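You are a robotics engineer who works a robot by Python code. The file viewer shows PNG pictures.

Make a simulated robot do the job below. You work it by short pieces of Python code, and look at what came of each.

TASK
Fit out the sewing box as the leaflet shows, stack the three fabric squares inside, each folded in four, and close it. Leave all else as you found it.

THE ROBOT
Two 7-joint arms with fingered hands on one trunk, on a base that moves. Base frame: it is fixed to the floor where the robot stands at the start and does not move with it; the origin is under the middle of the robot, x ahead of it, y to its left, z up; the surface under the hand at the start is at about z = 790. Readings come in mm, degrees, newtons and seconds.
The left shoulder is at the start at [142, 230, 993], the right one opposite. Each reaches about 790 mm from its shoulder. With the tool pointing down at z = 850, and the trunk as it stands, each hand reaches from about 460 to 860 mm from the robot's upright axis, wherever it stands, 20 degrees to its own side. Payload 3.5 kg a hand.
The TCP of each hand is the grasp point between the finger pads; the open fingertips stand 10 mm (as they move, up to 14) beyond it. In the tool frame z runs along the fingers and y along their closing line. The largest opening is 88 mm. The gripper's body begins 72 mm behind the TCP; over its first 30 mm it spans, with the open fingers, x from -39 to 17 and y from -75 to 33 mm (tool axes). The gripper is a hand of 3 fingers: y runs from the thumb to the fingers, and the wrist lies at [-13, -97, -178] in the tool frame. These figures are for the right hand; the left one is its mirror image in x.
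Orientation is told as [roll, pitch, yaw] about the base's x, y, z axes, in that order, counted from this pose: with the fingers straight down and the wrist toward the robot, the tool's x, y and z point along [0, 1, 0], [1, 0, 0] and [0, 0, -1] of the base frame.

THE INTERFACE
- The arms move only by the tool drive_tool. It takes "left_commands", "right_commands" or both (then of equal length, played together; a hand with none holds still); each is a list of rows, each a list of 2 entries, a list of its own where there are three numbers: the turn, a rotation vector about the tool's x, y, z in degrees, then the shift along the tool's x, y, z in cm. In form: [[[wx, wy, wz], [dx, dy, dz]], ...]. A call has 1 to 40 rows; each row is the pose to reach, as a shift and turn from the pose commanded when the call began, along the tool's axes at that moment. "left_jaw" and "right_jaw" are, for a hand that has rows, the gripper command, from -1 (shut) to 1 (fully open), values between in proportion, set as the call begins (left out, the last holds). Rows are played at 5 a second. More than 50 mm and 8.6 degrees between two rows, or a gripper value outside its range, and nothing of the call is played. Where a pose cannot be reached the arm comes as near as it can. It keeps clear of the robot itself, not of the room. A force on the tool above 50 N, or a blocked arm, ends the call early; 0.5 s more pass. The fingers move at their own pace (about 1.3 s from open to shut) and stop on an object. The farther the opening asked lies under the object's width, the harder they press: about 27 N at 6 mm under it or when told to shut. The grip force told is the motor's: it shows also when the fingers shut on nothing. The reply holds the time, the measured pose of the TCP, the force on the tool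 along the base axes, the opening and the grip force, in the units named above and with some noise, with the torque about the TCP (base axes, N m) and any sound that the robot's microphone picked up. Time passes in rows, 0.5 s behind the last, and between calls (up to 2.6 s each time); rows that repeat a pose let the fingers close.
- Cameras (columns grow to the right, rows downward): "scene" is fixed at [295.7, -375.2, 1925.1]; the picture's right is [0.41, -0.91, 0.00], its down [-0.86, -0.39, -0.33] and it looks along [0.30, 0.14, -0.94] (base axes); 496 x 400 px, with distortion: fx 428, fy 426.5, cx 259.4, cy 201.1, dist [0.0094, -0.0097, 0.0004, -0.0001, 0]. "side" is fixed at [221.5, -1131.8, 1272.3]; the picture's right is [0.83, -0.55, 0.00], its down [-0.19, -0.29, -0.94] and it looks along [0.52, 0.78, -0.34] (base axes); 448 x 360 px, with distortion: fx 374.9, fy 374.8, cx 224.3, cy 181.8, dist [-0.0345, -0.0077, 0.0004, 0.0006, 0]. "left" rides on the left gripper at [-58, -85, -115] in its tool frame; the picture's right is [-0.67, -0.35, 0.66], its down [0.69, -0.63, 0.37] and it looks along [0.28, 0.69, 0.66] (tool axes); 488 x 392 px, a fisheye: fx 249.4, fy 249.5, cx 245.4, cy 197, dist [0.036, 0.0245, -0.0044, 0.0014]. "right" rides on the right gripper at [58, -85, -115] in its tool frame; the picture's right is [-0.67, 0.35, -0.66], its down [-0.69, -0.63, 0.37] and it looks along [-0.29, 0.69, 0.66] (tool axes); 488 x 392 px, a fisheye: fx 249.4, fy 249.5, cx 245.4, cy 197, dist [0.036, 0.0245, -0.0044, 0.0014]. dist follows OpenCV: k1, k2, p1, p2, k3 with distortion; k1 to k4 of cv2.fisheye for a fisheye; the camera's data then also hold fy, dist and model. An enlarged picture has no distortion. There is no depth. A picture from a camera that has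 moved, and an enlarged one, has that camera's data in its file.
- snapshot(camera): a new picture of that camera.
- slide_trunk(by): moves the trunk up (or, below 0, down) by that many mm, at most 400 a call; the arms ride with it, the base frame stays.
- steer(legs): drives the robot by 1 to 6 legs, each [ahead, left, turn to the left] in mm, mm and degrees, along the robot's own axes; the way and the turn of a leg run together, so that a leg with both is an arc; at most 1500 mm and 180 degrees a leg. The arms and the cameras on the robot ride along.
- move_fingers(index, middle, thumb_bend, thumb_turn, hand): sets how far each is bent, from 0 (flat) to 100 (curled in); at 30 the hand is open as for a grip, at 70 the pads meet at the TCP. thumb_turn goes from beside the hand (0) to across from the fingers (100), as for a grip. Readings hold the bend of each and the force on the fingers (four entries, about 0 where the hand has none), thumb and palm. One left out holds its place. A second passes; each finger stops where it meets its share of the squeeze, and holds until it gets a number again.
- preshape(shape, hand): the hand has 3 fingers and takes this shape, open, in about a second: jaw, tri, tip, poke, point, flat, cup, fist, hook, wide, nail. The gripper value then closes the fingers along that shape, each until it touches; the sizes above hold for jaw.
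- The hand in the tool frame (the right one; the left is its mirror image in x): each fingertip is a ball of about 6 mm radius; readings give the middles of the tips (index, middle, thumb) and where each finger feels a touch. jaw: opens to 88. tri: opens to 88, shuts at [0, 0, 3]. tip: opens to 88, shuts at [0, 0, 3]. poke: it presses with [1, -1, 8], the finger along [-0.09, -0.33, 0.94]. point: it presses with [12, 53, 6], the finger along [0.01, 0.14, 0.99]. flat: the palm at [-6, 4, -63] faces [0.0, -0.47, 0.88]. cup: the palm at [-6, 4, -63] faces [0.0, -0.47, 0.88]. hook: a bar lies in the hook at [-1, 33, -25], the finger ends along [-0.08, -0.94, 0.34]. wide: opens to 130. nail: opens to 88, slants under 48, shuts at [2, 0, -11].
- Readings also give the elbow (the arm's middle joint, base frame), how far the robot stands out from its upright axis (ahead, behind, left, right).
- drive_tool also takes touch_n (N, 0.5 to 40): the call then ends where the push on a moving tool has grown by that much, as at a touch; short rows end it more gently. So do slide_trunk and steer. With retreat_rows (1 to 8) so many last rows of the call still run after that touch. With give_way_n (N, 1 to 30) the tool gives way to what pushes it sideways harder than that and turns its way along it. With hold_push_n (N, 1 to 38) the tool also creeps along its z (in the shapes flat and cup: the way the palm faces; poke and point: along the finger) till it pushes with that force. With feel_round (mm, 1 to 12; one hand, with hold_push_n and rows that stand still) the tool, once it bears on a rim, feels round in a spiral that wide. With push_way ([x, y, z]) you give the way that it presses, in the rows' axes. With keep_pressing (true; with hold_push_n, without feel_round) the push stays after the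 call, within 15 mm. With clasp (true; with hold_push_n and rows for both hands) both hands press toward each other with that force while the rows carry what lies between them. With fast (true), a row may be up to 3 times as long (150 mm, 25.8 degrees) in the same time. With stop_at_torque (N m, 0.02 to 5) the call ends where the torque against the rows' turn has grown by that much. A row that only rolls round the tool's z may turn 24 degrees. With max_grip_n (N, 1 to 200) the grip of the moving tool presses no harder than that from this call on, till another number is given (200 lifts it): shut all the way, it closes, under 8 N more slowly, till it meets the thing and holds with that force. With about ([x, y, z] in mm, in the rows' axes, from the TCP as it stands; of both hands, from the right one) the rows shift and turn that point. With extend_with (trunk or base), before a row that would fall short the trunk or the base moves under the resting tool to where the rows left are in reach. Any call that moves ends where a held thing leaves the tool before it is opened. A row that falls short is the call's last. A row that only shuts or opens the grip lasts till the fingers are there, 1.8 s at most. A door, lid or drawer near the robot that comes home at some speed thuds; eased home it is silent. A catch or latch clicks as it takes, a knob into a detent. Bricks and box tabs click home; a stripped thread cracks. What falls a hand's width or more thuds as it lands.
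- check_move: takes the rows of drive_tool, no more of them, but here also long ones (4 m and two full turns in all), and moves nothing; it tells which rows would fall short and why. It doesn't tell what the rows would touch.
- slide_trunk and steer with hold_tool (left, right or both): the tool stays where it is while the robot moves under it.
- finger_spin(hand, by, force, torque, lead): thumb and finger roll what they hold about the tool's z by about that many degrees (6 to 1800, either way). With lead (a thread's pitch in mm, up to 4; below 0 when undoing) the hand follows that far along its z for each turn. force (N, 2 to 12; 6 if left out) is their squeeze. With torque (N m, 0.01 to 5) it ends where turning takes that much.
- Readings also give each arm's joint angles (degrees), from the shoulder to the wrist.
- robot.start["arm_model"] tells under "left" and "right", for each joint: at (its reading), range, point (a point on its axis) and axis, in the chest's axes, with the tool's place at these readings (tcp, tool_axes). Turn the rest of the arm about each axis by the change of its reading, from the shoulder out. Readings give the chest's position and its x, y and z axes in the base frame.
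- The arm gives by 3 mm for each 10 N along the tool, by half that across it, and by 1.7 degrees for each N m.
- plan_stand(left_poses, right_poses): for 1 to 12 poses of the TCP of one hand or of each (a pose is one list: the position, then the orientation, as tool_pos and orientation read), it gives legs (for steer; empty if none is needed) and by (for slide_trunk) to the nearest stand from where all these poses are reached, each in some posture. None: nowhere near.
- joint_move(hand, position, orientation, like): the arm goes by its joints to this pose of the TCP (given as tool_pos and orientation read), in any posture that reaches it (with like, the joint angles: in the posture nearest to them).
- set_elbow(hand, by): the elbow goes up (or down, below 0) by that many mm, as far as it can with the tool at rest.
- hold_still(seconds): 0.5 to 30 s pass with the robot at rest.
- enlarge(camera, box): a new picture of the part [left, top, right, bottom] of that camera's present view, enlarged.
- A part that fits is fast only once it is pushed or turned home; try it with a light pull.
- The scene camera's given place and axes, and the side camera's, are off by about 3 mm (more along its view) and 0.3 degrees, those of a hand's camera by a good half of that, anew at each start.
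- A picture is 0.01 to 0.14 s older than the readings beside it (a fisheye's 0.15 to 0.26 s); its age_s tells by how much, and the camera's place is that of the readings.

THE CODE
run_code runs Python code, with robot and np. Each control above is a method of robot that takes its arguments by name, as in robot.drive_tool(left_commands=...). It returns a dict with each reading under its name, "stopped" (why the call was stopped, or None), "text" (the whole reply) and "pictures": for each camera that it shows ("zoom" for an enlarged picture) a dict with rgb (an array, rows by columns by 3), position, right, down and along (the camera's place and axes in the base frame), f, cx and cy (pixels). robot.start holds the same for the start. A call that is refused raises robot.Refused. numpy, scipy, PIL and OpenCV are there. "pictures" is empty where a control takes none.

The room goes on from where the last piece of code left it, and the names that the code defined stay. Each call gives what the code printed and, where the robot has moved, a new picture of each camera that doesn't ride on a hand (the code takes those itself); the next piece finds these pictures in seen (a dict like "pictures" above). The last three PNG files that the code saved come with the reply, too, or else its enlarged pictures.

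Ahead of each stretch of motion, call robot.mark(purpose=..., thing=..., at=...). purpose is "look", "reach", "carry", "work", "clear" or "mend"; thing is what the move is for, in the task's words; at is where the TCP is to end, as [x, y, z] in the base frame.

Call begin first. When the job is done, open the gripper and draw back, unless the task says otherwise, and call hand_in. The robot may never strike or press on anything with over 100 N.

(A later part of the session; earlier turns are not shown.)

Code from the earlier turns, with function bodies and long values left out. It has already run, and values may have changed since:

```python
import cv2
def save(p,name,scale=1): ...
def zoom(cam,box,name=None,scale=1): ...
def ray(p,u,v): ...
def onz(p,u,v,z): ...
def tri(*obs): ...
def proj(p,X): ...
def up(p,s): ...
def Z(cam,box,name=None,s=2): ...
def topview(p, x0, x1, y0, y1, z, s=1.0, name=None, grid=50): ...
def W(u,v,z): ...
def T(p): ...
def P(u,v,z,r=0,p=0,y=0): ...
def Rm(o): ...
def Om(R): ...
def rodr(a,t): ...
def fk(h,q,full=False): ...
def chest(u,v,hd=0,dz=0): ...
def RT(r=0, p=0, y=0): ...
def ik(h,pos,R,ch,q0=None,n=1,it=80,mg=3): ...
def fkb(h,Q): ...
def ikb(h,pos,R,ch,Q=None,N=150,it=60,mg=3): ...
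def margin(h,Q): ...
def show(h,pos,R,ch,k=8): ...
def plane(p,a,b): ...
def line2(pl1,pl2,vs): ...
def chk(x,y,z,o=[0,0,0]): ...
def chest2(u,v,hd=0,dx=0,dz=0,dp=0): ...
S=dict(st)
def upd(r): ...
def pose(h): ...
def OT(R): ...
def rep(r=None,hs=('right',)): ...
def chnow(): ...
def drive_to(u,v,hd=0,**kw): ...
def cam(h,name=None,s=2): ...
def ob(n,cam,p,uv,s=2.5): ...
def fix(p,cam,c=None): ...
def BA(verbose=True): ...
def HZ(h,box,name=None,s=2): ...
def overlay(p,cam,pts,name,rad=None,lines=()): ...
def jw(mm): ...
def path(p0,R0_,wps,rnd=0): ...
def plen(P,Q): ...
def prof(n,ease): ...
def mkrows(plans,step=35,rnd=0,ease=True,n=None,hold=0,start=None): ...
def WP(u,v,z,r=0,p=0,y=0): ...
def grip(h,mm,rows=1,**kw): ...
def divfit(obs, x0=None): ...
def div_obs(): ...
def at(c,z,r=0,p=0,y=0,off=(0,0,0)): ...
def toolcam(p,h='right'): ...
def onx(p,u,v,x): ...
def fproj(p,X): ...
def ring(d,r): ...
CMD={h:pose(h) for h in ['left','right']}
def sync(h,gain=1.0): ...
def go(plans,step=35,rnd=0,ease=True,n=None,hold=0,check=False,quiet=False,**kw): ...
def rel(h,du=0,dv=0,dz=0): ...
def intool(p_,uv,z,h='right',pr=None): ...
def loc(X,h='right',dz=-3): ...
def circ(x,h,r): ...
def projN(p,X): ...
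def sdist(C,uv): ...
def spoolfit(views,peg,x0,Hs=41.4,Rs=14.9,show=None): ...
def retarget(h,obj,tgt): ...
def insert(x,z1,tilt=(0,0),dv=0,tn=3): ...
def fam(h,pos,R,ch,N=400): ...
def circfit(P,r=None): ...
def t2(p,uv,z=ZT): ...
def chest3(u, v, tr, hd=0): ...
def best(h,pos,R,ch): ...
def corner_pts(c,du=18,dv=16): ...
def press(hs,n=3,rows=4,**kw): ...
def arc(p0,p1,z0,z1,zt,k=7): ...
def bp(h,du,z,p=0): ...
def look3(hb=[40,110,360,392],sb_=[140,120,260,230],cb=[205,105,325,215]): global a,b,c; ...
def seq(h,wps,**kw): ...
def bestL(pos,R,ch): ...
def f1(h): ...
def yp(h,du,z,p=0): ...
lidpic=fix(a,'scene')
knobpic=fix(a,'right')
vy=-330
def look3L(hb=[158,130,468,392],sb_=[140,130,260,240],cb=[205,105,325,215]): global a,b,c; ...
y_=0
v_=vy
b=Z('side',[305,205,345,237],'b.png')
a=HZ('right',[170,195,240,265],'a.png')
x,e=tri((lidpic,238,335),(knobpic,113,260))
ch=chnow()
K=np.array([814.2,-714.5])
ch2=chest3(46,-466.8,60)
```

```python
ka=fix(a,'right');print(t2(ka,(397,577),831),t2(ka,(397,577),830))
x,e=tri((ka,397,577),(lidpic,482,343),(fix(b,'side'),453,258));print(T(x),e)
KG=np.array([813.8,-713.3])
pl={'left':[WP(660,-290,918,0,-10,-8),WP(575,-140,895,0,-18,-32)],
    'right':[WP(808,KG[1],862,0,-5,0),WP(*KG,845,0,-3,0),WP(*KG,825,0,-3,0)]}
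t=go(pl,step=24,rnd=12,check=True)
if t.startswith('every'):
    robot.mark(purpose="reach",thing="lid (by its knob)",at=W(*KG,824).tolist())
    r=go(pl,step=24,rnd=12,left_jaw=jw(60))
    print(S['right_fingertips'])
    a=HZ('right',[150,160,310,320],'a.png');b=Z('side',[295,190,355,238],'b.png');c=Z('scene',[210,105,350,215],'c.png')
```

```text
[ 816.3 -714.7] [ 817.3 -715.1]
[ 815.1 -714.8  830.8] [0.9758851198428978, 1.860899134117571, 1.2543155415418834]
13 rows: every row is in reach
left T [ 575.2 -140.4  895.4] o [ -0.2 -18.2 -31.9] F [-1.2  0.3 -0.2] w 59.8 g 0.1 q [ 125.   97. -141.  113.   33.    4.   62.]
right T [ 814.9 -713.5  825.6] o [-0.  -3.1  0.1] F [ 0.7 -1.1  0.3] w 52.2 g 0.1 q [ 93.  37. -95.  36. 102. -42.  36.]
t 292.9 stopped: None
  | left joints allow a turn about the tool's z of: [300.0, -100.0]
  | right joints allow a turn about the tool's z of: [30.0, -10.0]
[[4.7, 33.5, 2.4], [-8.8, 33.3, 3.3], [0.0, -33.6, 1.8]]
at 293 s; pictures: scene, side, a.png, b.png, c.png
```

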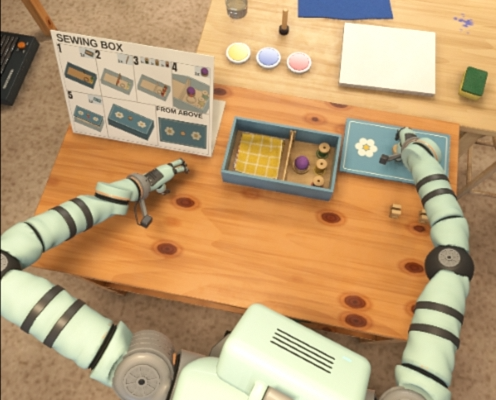

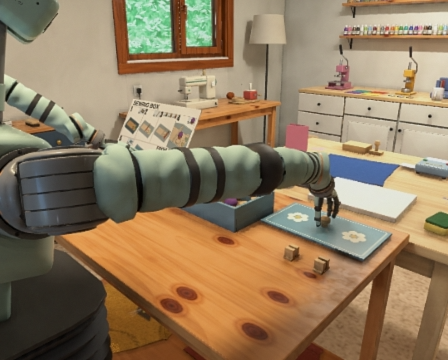

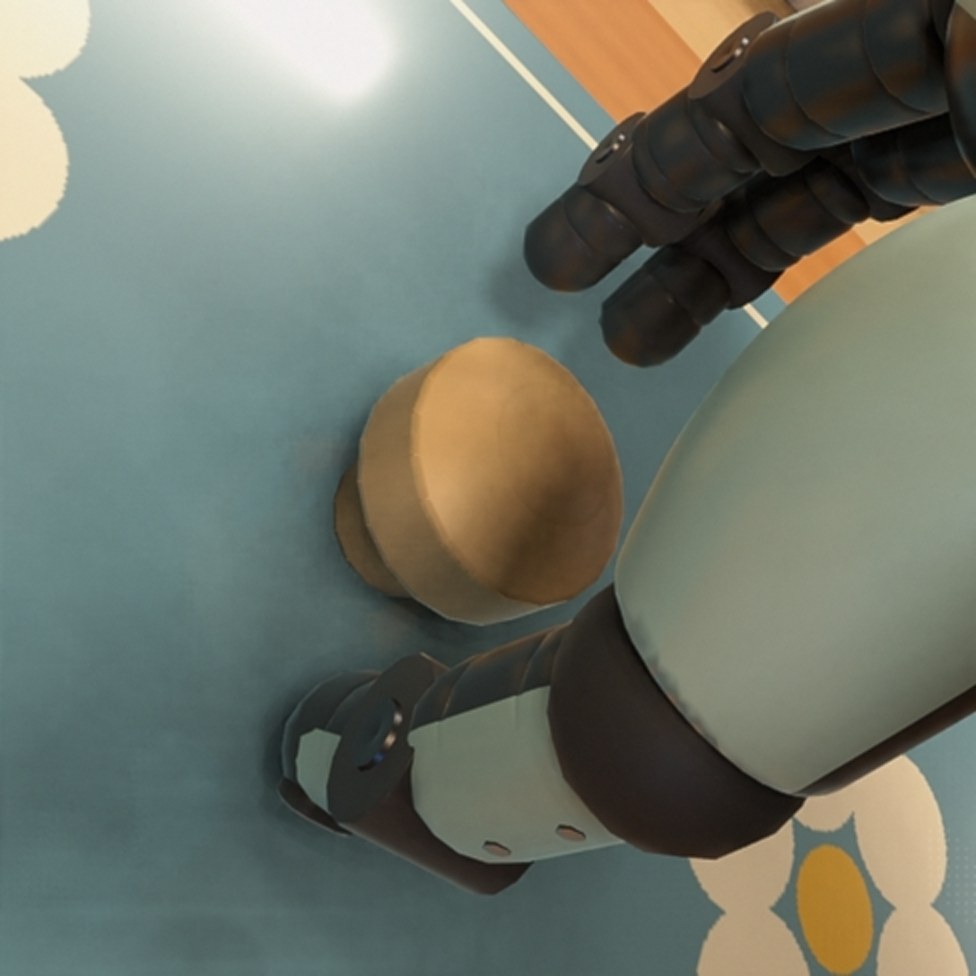

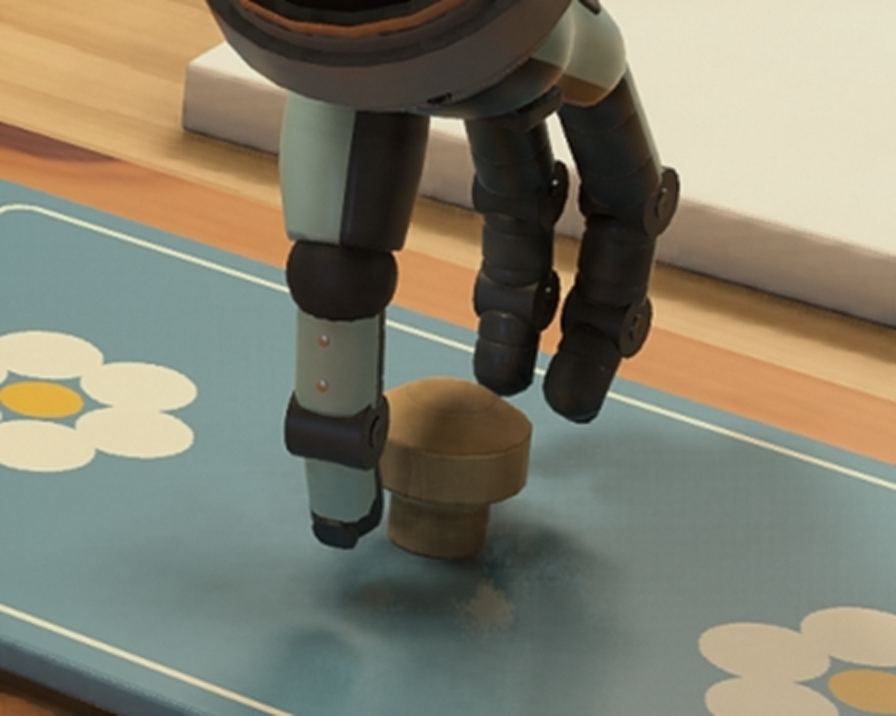

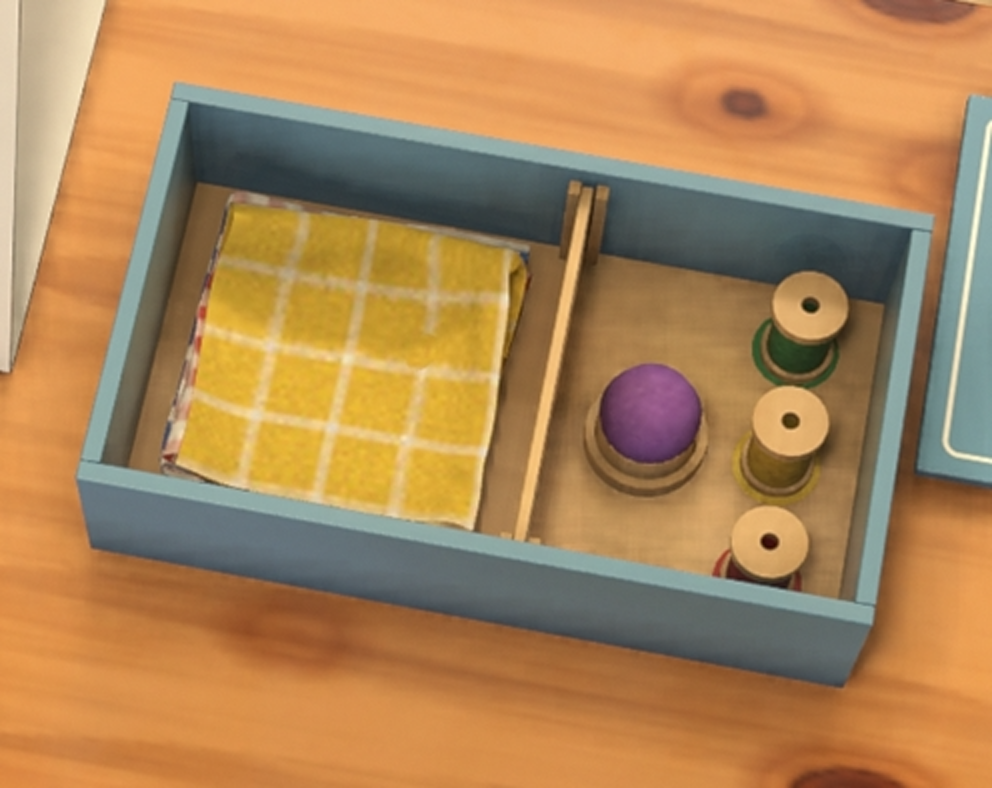

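```python
ka=fix(a,'right');pT,RTool=pose('right')
pts=np.array([onz(ka,*uv,825.6) for uv in [(495,338),(440,362),(412,440),(428,510),(470,578),(540,604),(600,572),(622,500),(590,400),(545,355)]])
PT=np.array([T(p)[:2] for p in pts]);A=np.c_[2*PT,np.ones(len(PT))];s=np.linalg.lstsq(A,(PT**2).sum(1),rcond=None)[0];print(s[:2],np.sqrt(s[2]+s[0]**2+s[1]**2),T(pT))
sb=fix(c,'scene');BX={k:t2(sb,uv,862) for k,uv in dict(FL=(174,83),FR=(934,215),NR=(873,622),NL=(78,477)).items()};print(BX,sum(BX.values())/4)
b=Z('scene',[45,20,225,165],'b.png')
a=HZ('left',[200,60,488,330],'a.png')
```

```text
[ 814.5 -715. ] 14.801660138863905 [ 814.9 -713.5  825.6]
{'FL': array([ 811.2, -242.3]), 'FR': array([ 808.9, -548.3]), 'NR': array([ 634.4, -547.2]), 'NL': array([ 636.5, -241.8])} [ 722.7 -394.9]
at 293 s; pictures: b.png, a.png
```

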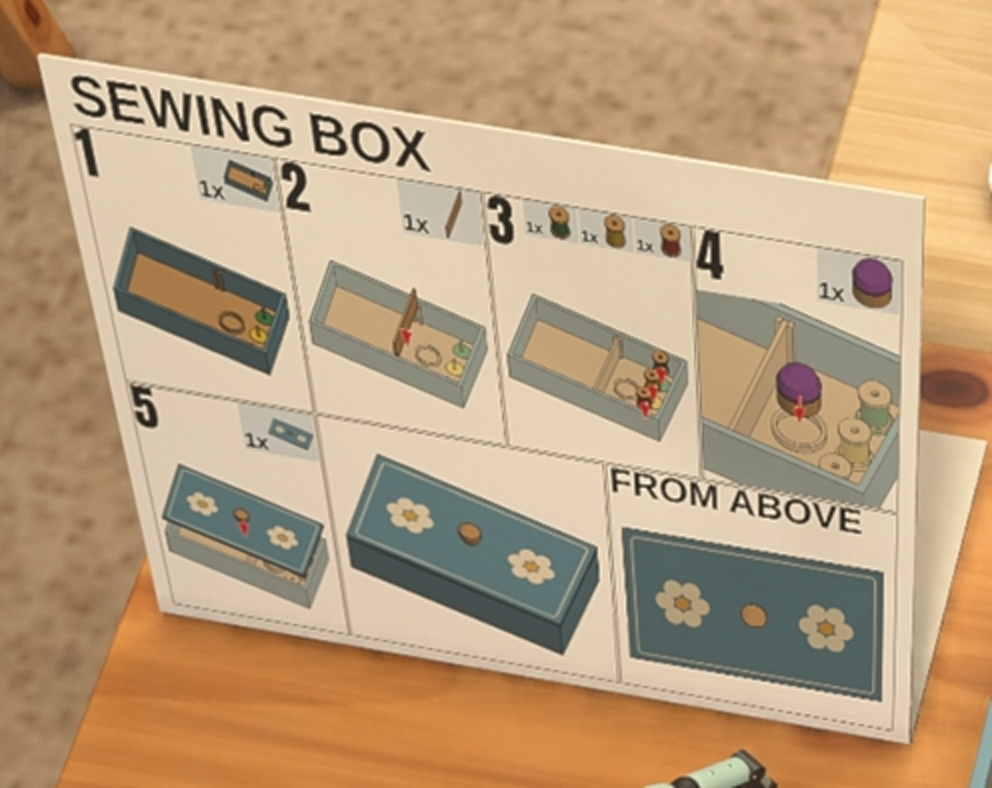

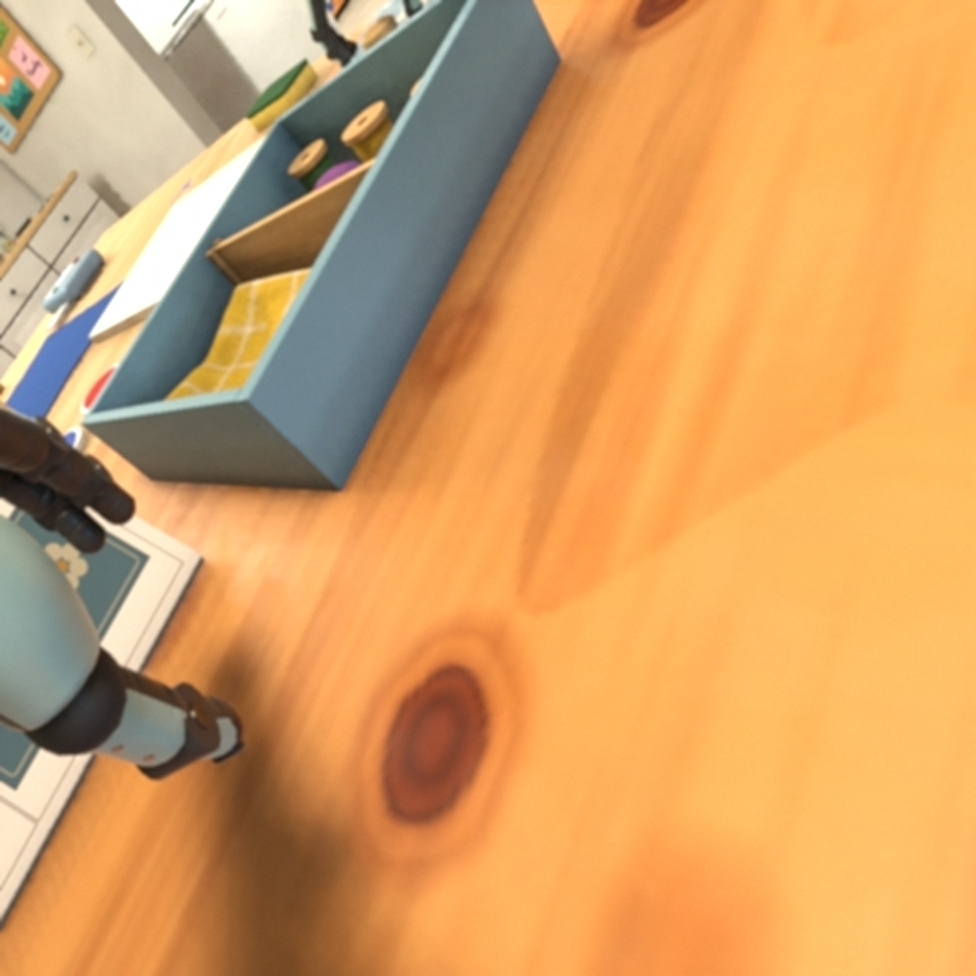

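```python
KG=np.array([814.0,-713.8])
r=go({'right':[WP(*KG,822,0,-3,0)]},n=1,hold=5,right_jaw=-1,max_grip_n=18)
print(S['right_fingertips'],S['right_finger forces'])
g0=HZ('right',[60,100,360,392],'a.png');b=Z('side',[295,190,355,238],'b.png')
```

```text
right T [ 814.7 -713.5  823. ] o [-0.  -3.1  0.1] F [-0.   0.7  0.3] w 23.8 g 12.8 q [ 93.  37. -95.  36. 102. -41.  36.]
t 294.6 stopped: None
  | right joints allow a turn about the tool's z of: [30.0, -10.0]
[[7.6, 17.0, 2.6], [-10.9, 17.6, 2.4], [0.5, -19.2, 1.8]] [5.9, 2.8, 0.1, 0.1, 8.9, 0.0]
at 295 s; pictures: scene, side, a.png, b.png
```

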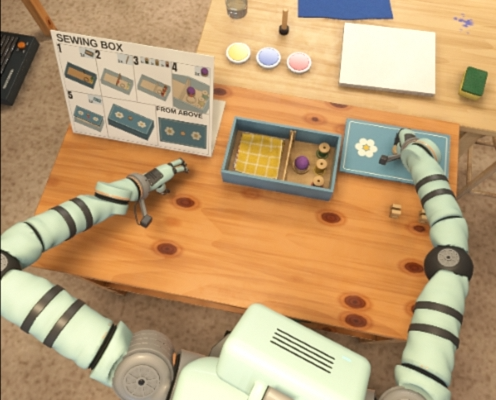

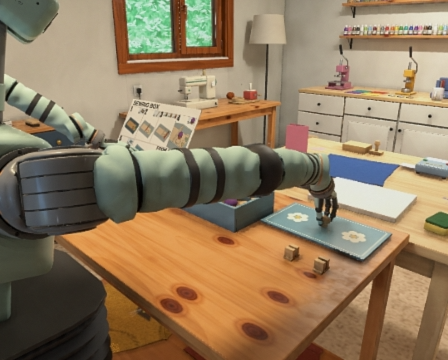

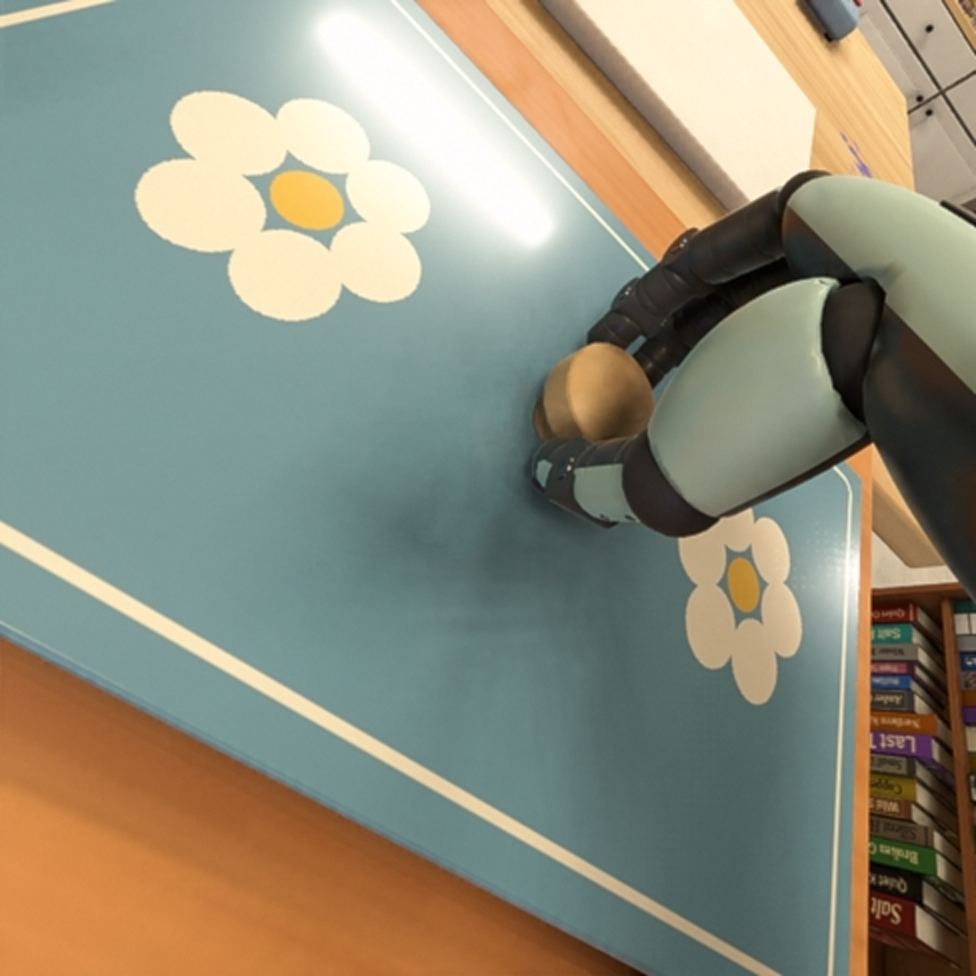

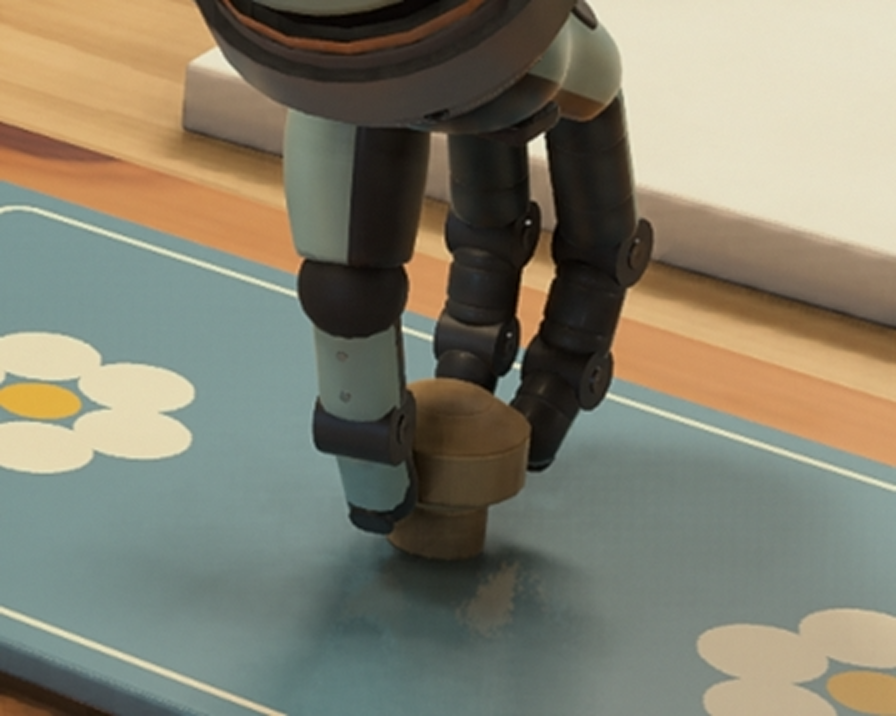

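```python
robot.mark(purpose="carry",thing="lid",at=W(722,-394,888).tolist())
r=go({'right':[WP(*KG,842,0,-3,0)]},n=4)
print(S['right_fingertips'],S['right_finger forces'],S.get('right_wrist_torque'))
g1=HZ('right',[60,100,360,392],'a.png');b=Z('side',[250,185,400,275],'b.png')
def blob(p,uv,rad=60):
    im=p['rgb'].astype(int);m=(im[...,0]>150)&(im[...,0]-im[...,2]>95)&(im[...,1]>110)&(im[...,1]>0.68*im[...,0])
    n,lab,st,ce=cv2.connectedComponentsWithStats(m.astype(np.uint8));d=np.linalg.norm(ce-np.array(uv),axis=1);d[0]=1e9;d[st[:,4]<60]=1e9;i=d.argmin();return ce[i],st[i,4]
for g in (g0,g1): print(blob(g,(306,200)),blob(g,(743,585)))
```

```text
right T [ 813.1 -712.2  841.5] o [-0.3 -3.   0.1] F [-0.4 -0.  -2.9] w 20.1 g 17.5 q [ 95.  39. -94.  39. 101. -44.  38.]
t 295.9 stopped: None
  | right joints allow a turn about the tool's z of: [40.0, -10.0]
[[4.7, 16.0, 2.9], [-8.7, 15.5, 2.7], [0.5, -19.2, 1.8]] [11.2, 7.3, 0.1, 0.0, 16.0, 0.1] None
(array([306.1, 199.9]), np.int32(3134)) (array([743. , 584.3]), np.int32(1128))
(array([307.3, 200.5]), np.int32(3201)) (array([740.9, 586.3]), np.int32(1108))
at 296 s; pictures: scene, side, a.png, b.png
```

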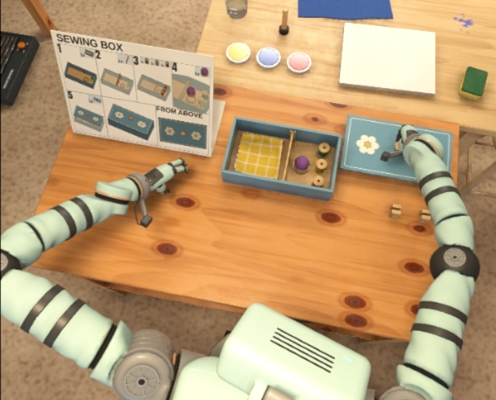

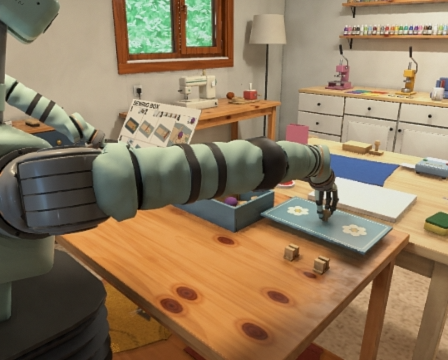

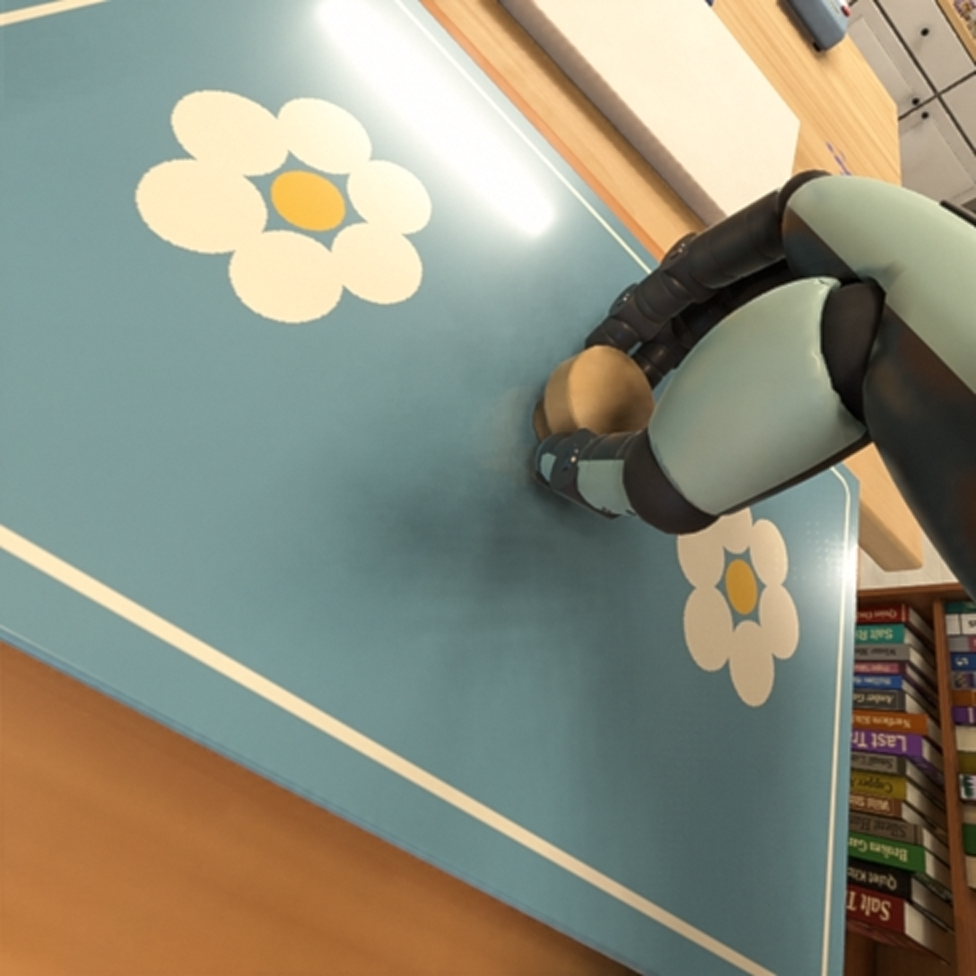

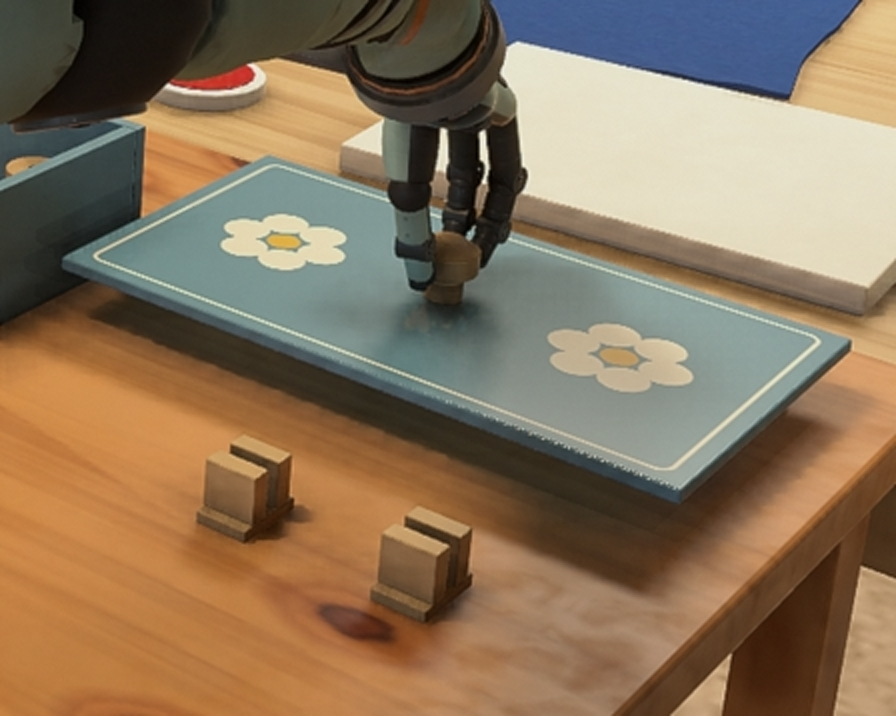

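```python
LG=np.array([722.6,-393.3]);ylid=-0.25
pl={'right':[WP(812,-714,916,0,-3,0),WP(740,-450,916,0,-3,ylid),WP(*LG,914,0,-3,ylid),WP(*LG,901,0,-3,ylid)]}
t=go(pl,step=26,rnd=10,check=True)
if t.startswith('every'):
    r=go(pl,step=26,rnd=10,hold=1)
    g2=HZ('right',[60,100,360,392],'a.png');b=HZ('left',[205,55,385,235],'b.png');c=Z('scene',[210,105,350,215],'c.png')
    print(blob(g2,(306,200)),blob(g2,(743,585)))
```

```text
18 rows: every row is in reach
right T [ 724.7 -394.   900.7] o [ 0.  -2.8 -0. ] F [ 0.1 -0.2 -3.5] w 19.9 g 18.1 q [ 114.   12. -104.   48.   98.  -63.   88.]
t 300.5 stopped: None
  | right joints allow a turn about the tool's z of: [20.0, -60.0]
(array([307.4, 199.8]), np.int32(3244)) (array([738.5, 585.6]), np.int32(1211))
at 301 s; pictures: scene, side, a.png, b.png, c.png
```

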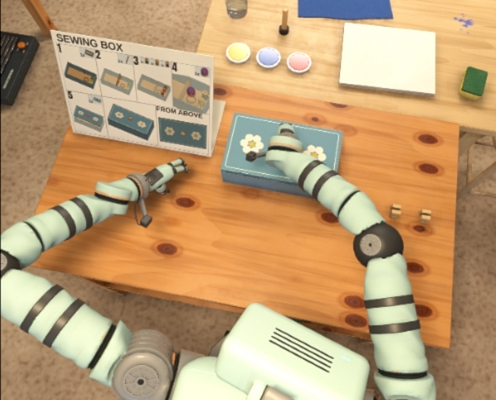

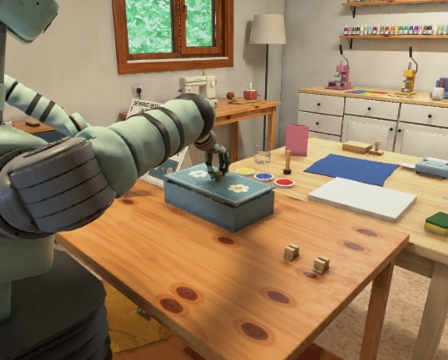

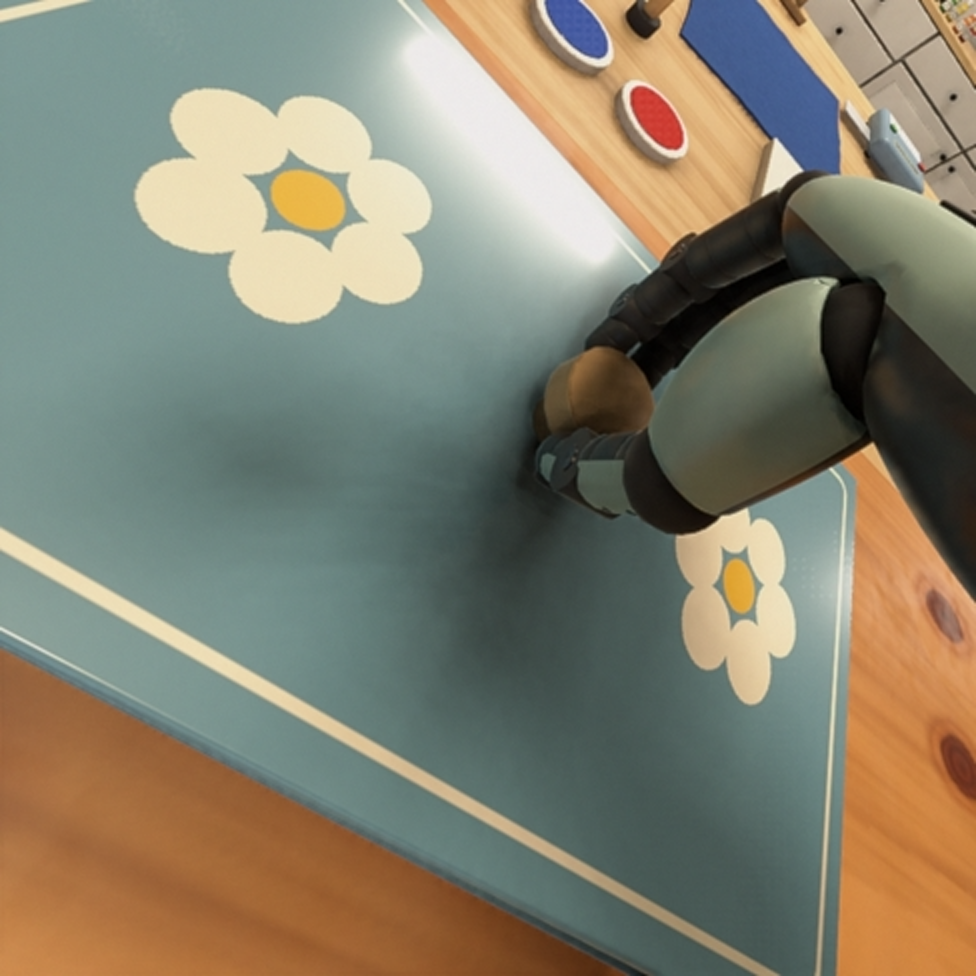

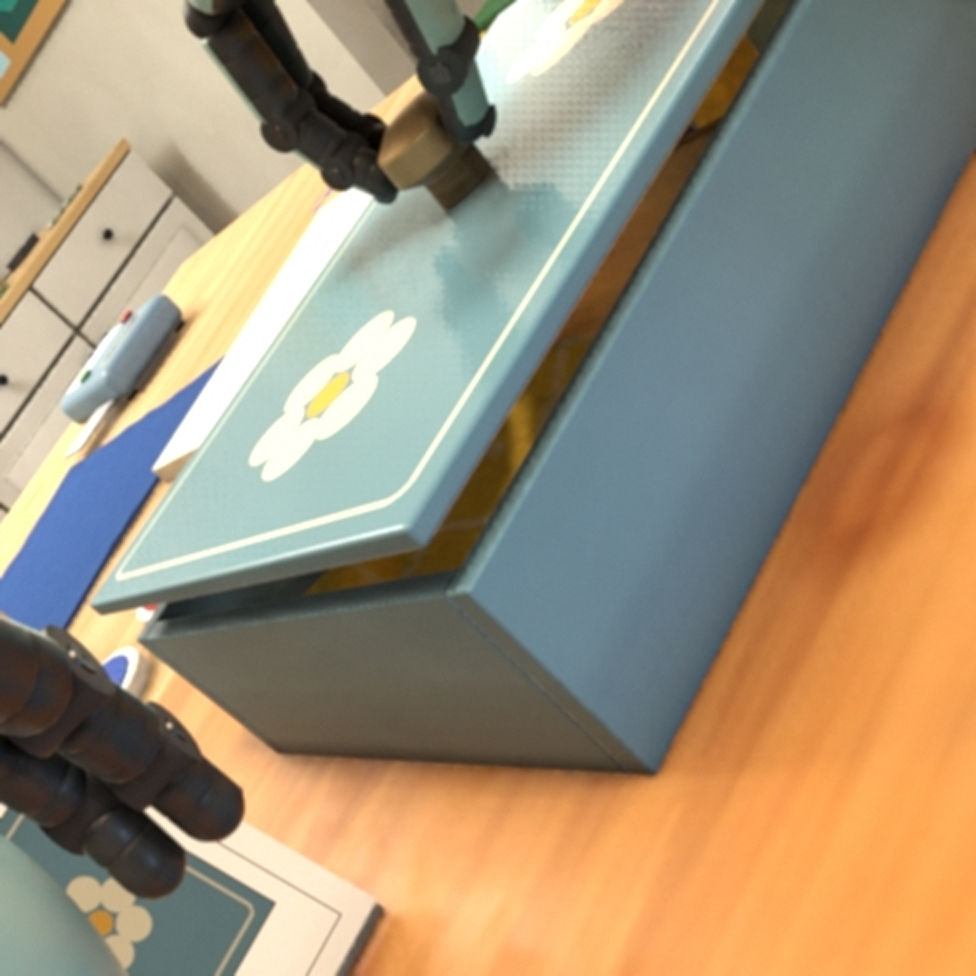

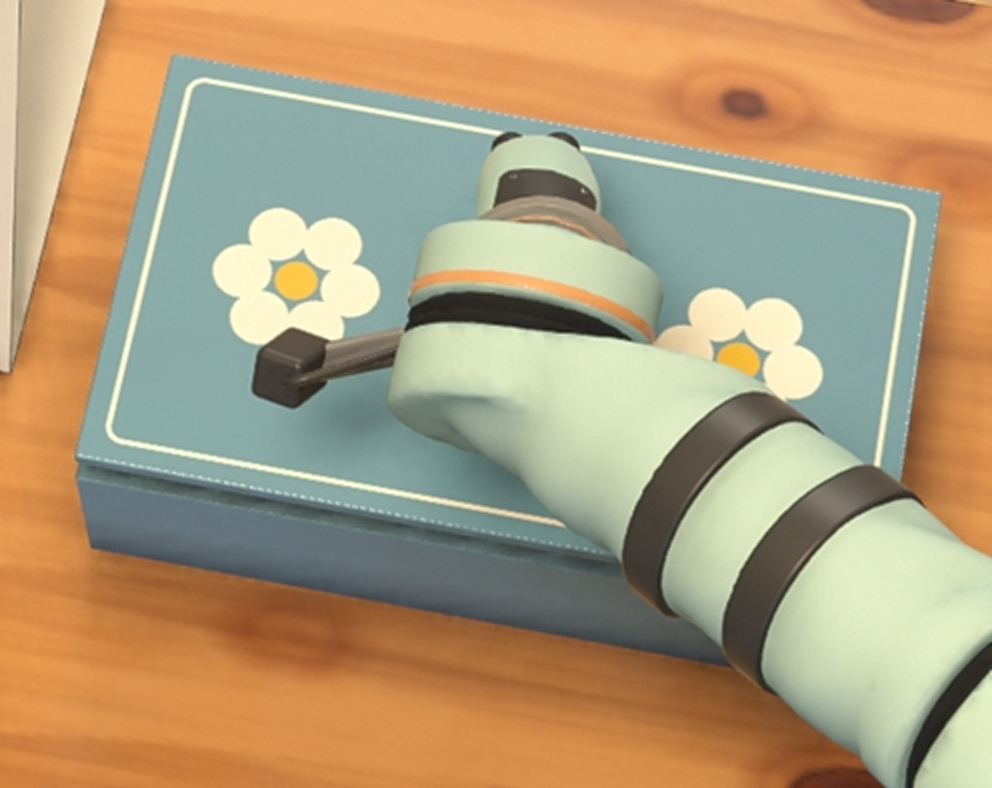

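```python
lh=fix(b,'left');sc=fix(c,'scene')
a=Z('side',[155,155,285,240],'a.png')
print('lid NL',T(tri((lh,409,528),(sc,76,455))[0]),'box NL',T(tri((lh,467,594),(sc,78,477))[0]))
print('lid FL',T(tri((lh,92,603),(sc,172,54))[0]),'box FL',T(tri((lh,139,638),(sc,174,83))[0]))
for k,uv in dict(FL=(172,54),FR=(942,193),NL=(76,455)).items(): print(k,t2(sc,uv,880),BX[k])
```

```text
lid NL [ 635.9 -243.3  883.8] box NL [ 635.8 -242.1  863.5]
lid FL [ 810.  -243.9  884.9] box FL [ 808.9 -244.   864.5]
FL [ 813.5 -242.1] [ 811.2 -242.3]
FR [ 808.7 -548.2] [ 808.9 -548.3]
NL [ 637.8 -242.3] [ 636.5 -241.8]
at 301 s; pictures: a.png
```

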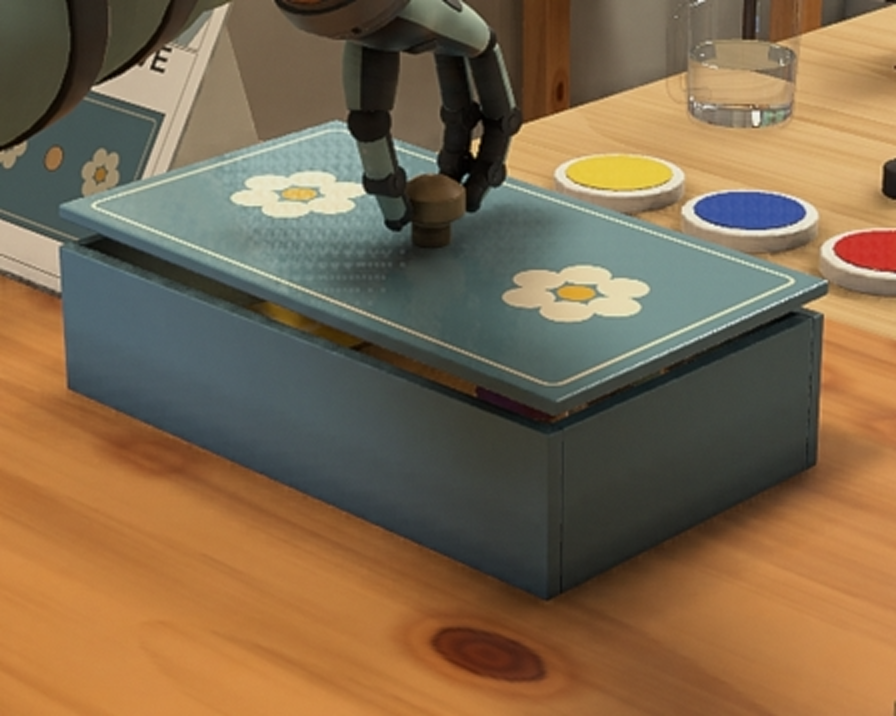

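```python
sd=fix(a,'side')
def d3(L,B): 
    l=T(tri(*L)[0]);b_=T(tri(*B)[0]);return (l-b_).round(1)
print('NL',d3([(lh,409,528),(sc,76,455),(sd,59,206)],[(lh,467,594),(sc,78,477),(sd,61,245)]))
print('FR',d3([(sc,942,193),(sd,829,280)],[(sc,934,215),(sd,823,313)]))
print('FL',d3([(lh,92,603),(sc,172,54)],[(lh,139,638),(sc,174,83)]))
print(T(pose('right')[0]),T(CMD['right'][0]),OT(CMD['right'][1]))
a=Z('side',[222,192,250,214],'a.png');b=Z('side',[258,176,286,198],'b.png')
```

```text
NL [-0.1 -1.1 19.9]
FR [ 2.1 -0.5 14.6]
FL [ 1.1  0.1 20.4]
[ 724.7 -394.   900.7] [ 723.1 -393.5  900.9] [-0.  -3.  -0.2]
at 301 s; pictures: a.png, b.png
```

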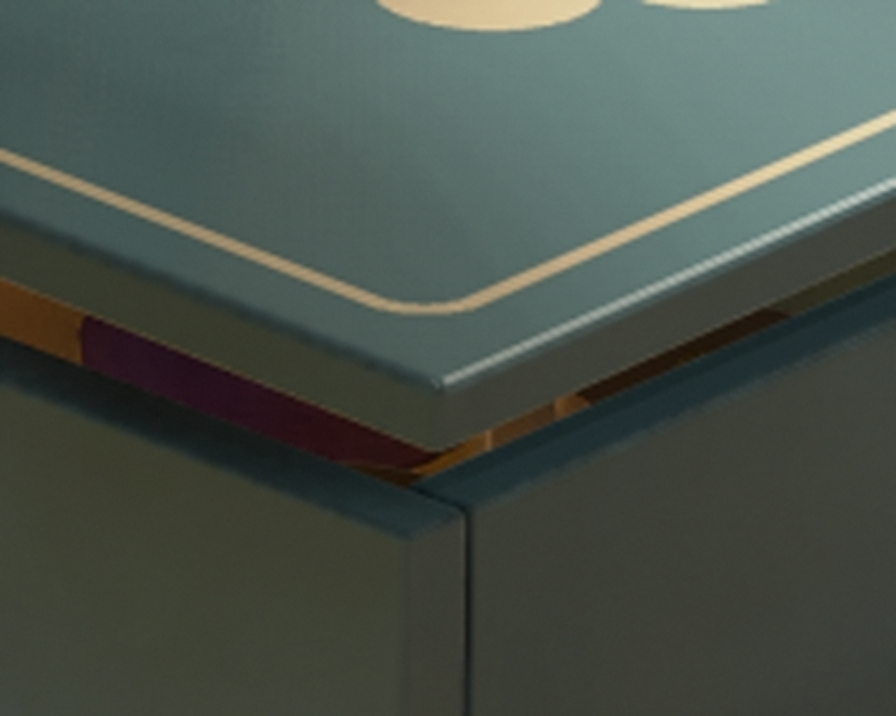

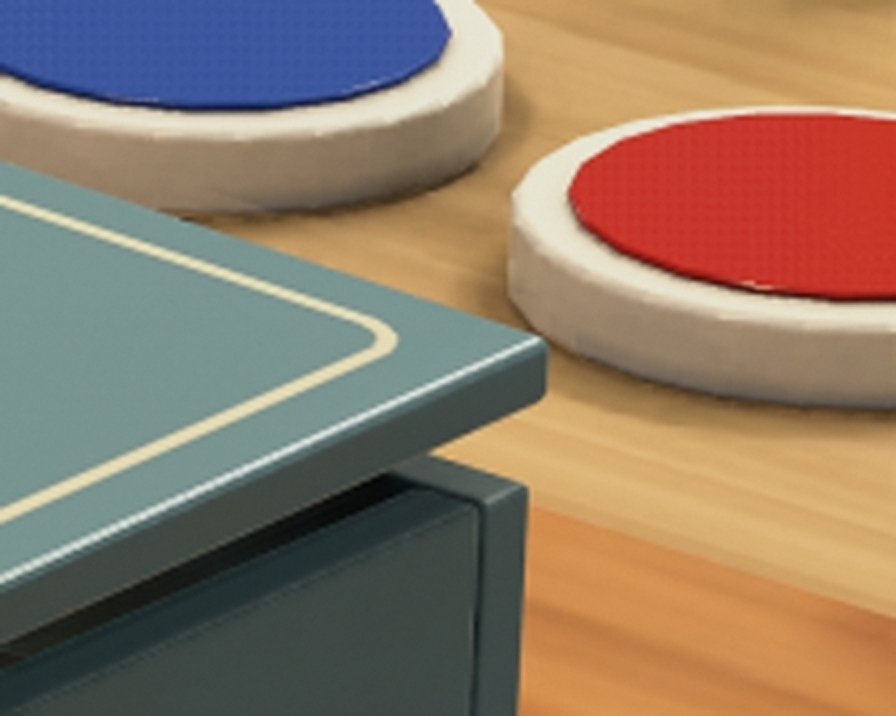

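```python
pc=T(CMD['right'][0]);LG=np.array([pc[0]-1.3,pc[1]+0.6]);ylid=-0.5
r=go({'right':[WP(*LG,898.5,-0.8,-3,ylid),WP(*LG,886,-0.8,-3,ylid)]},n=7,ease=False,touch_n=4.5)
a=Z('side',[155,155,285,240],'a.png');b=HZ('left',[205,55,385,235],'b.png');c=Z('scene',[210,105,350,215],'c.png')
```

```text
right T [ 722.5 -391.8  889.5] o [-0.9 -2.8 -0.6] F [-0.3  0.6 -2.1] w 20.1 g 17.8 q [ 114.   11. -104.   47.   97.  -64.   89.]
t 302.6 stopped: stopped in row 7 (right hand): the force on the tool changed by as much as was asked; the commanded pose now lies on the row's line, as far along as the tool got
  | right joints allow a turn about the tool's z of: [20.0, -60.0]
  | stopped in row 7 (right hand): the force on the tool changed by as much as was asked; the commanded pose now lies on the row's line, as far along as the tool got
at 303 s; pictures: scene, side, a.png, b.png, c.png
```

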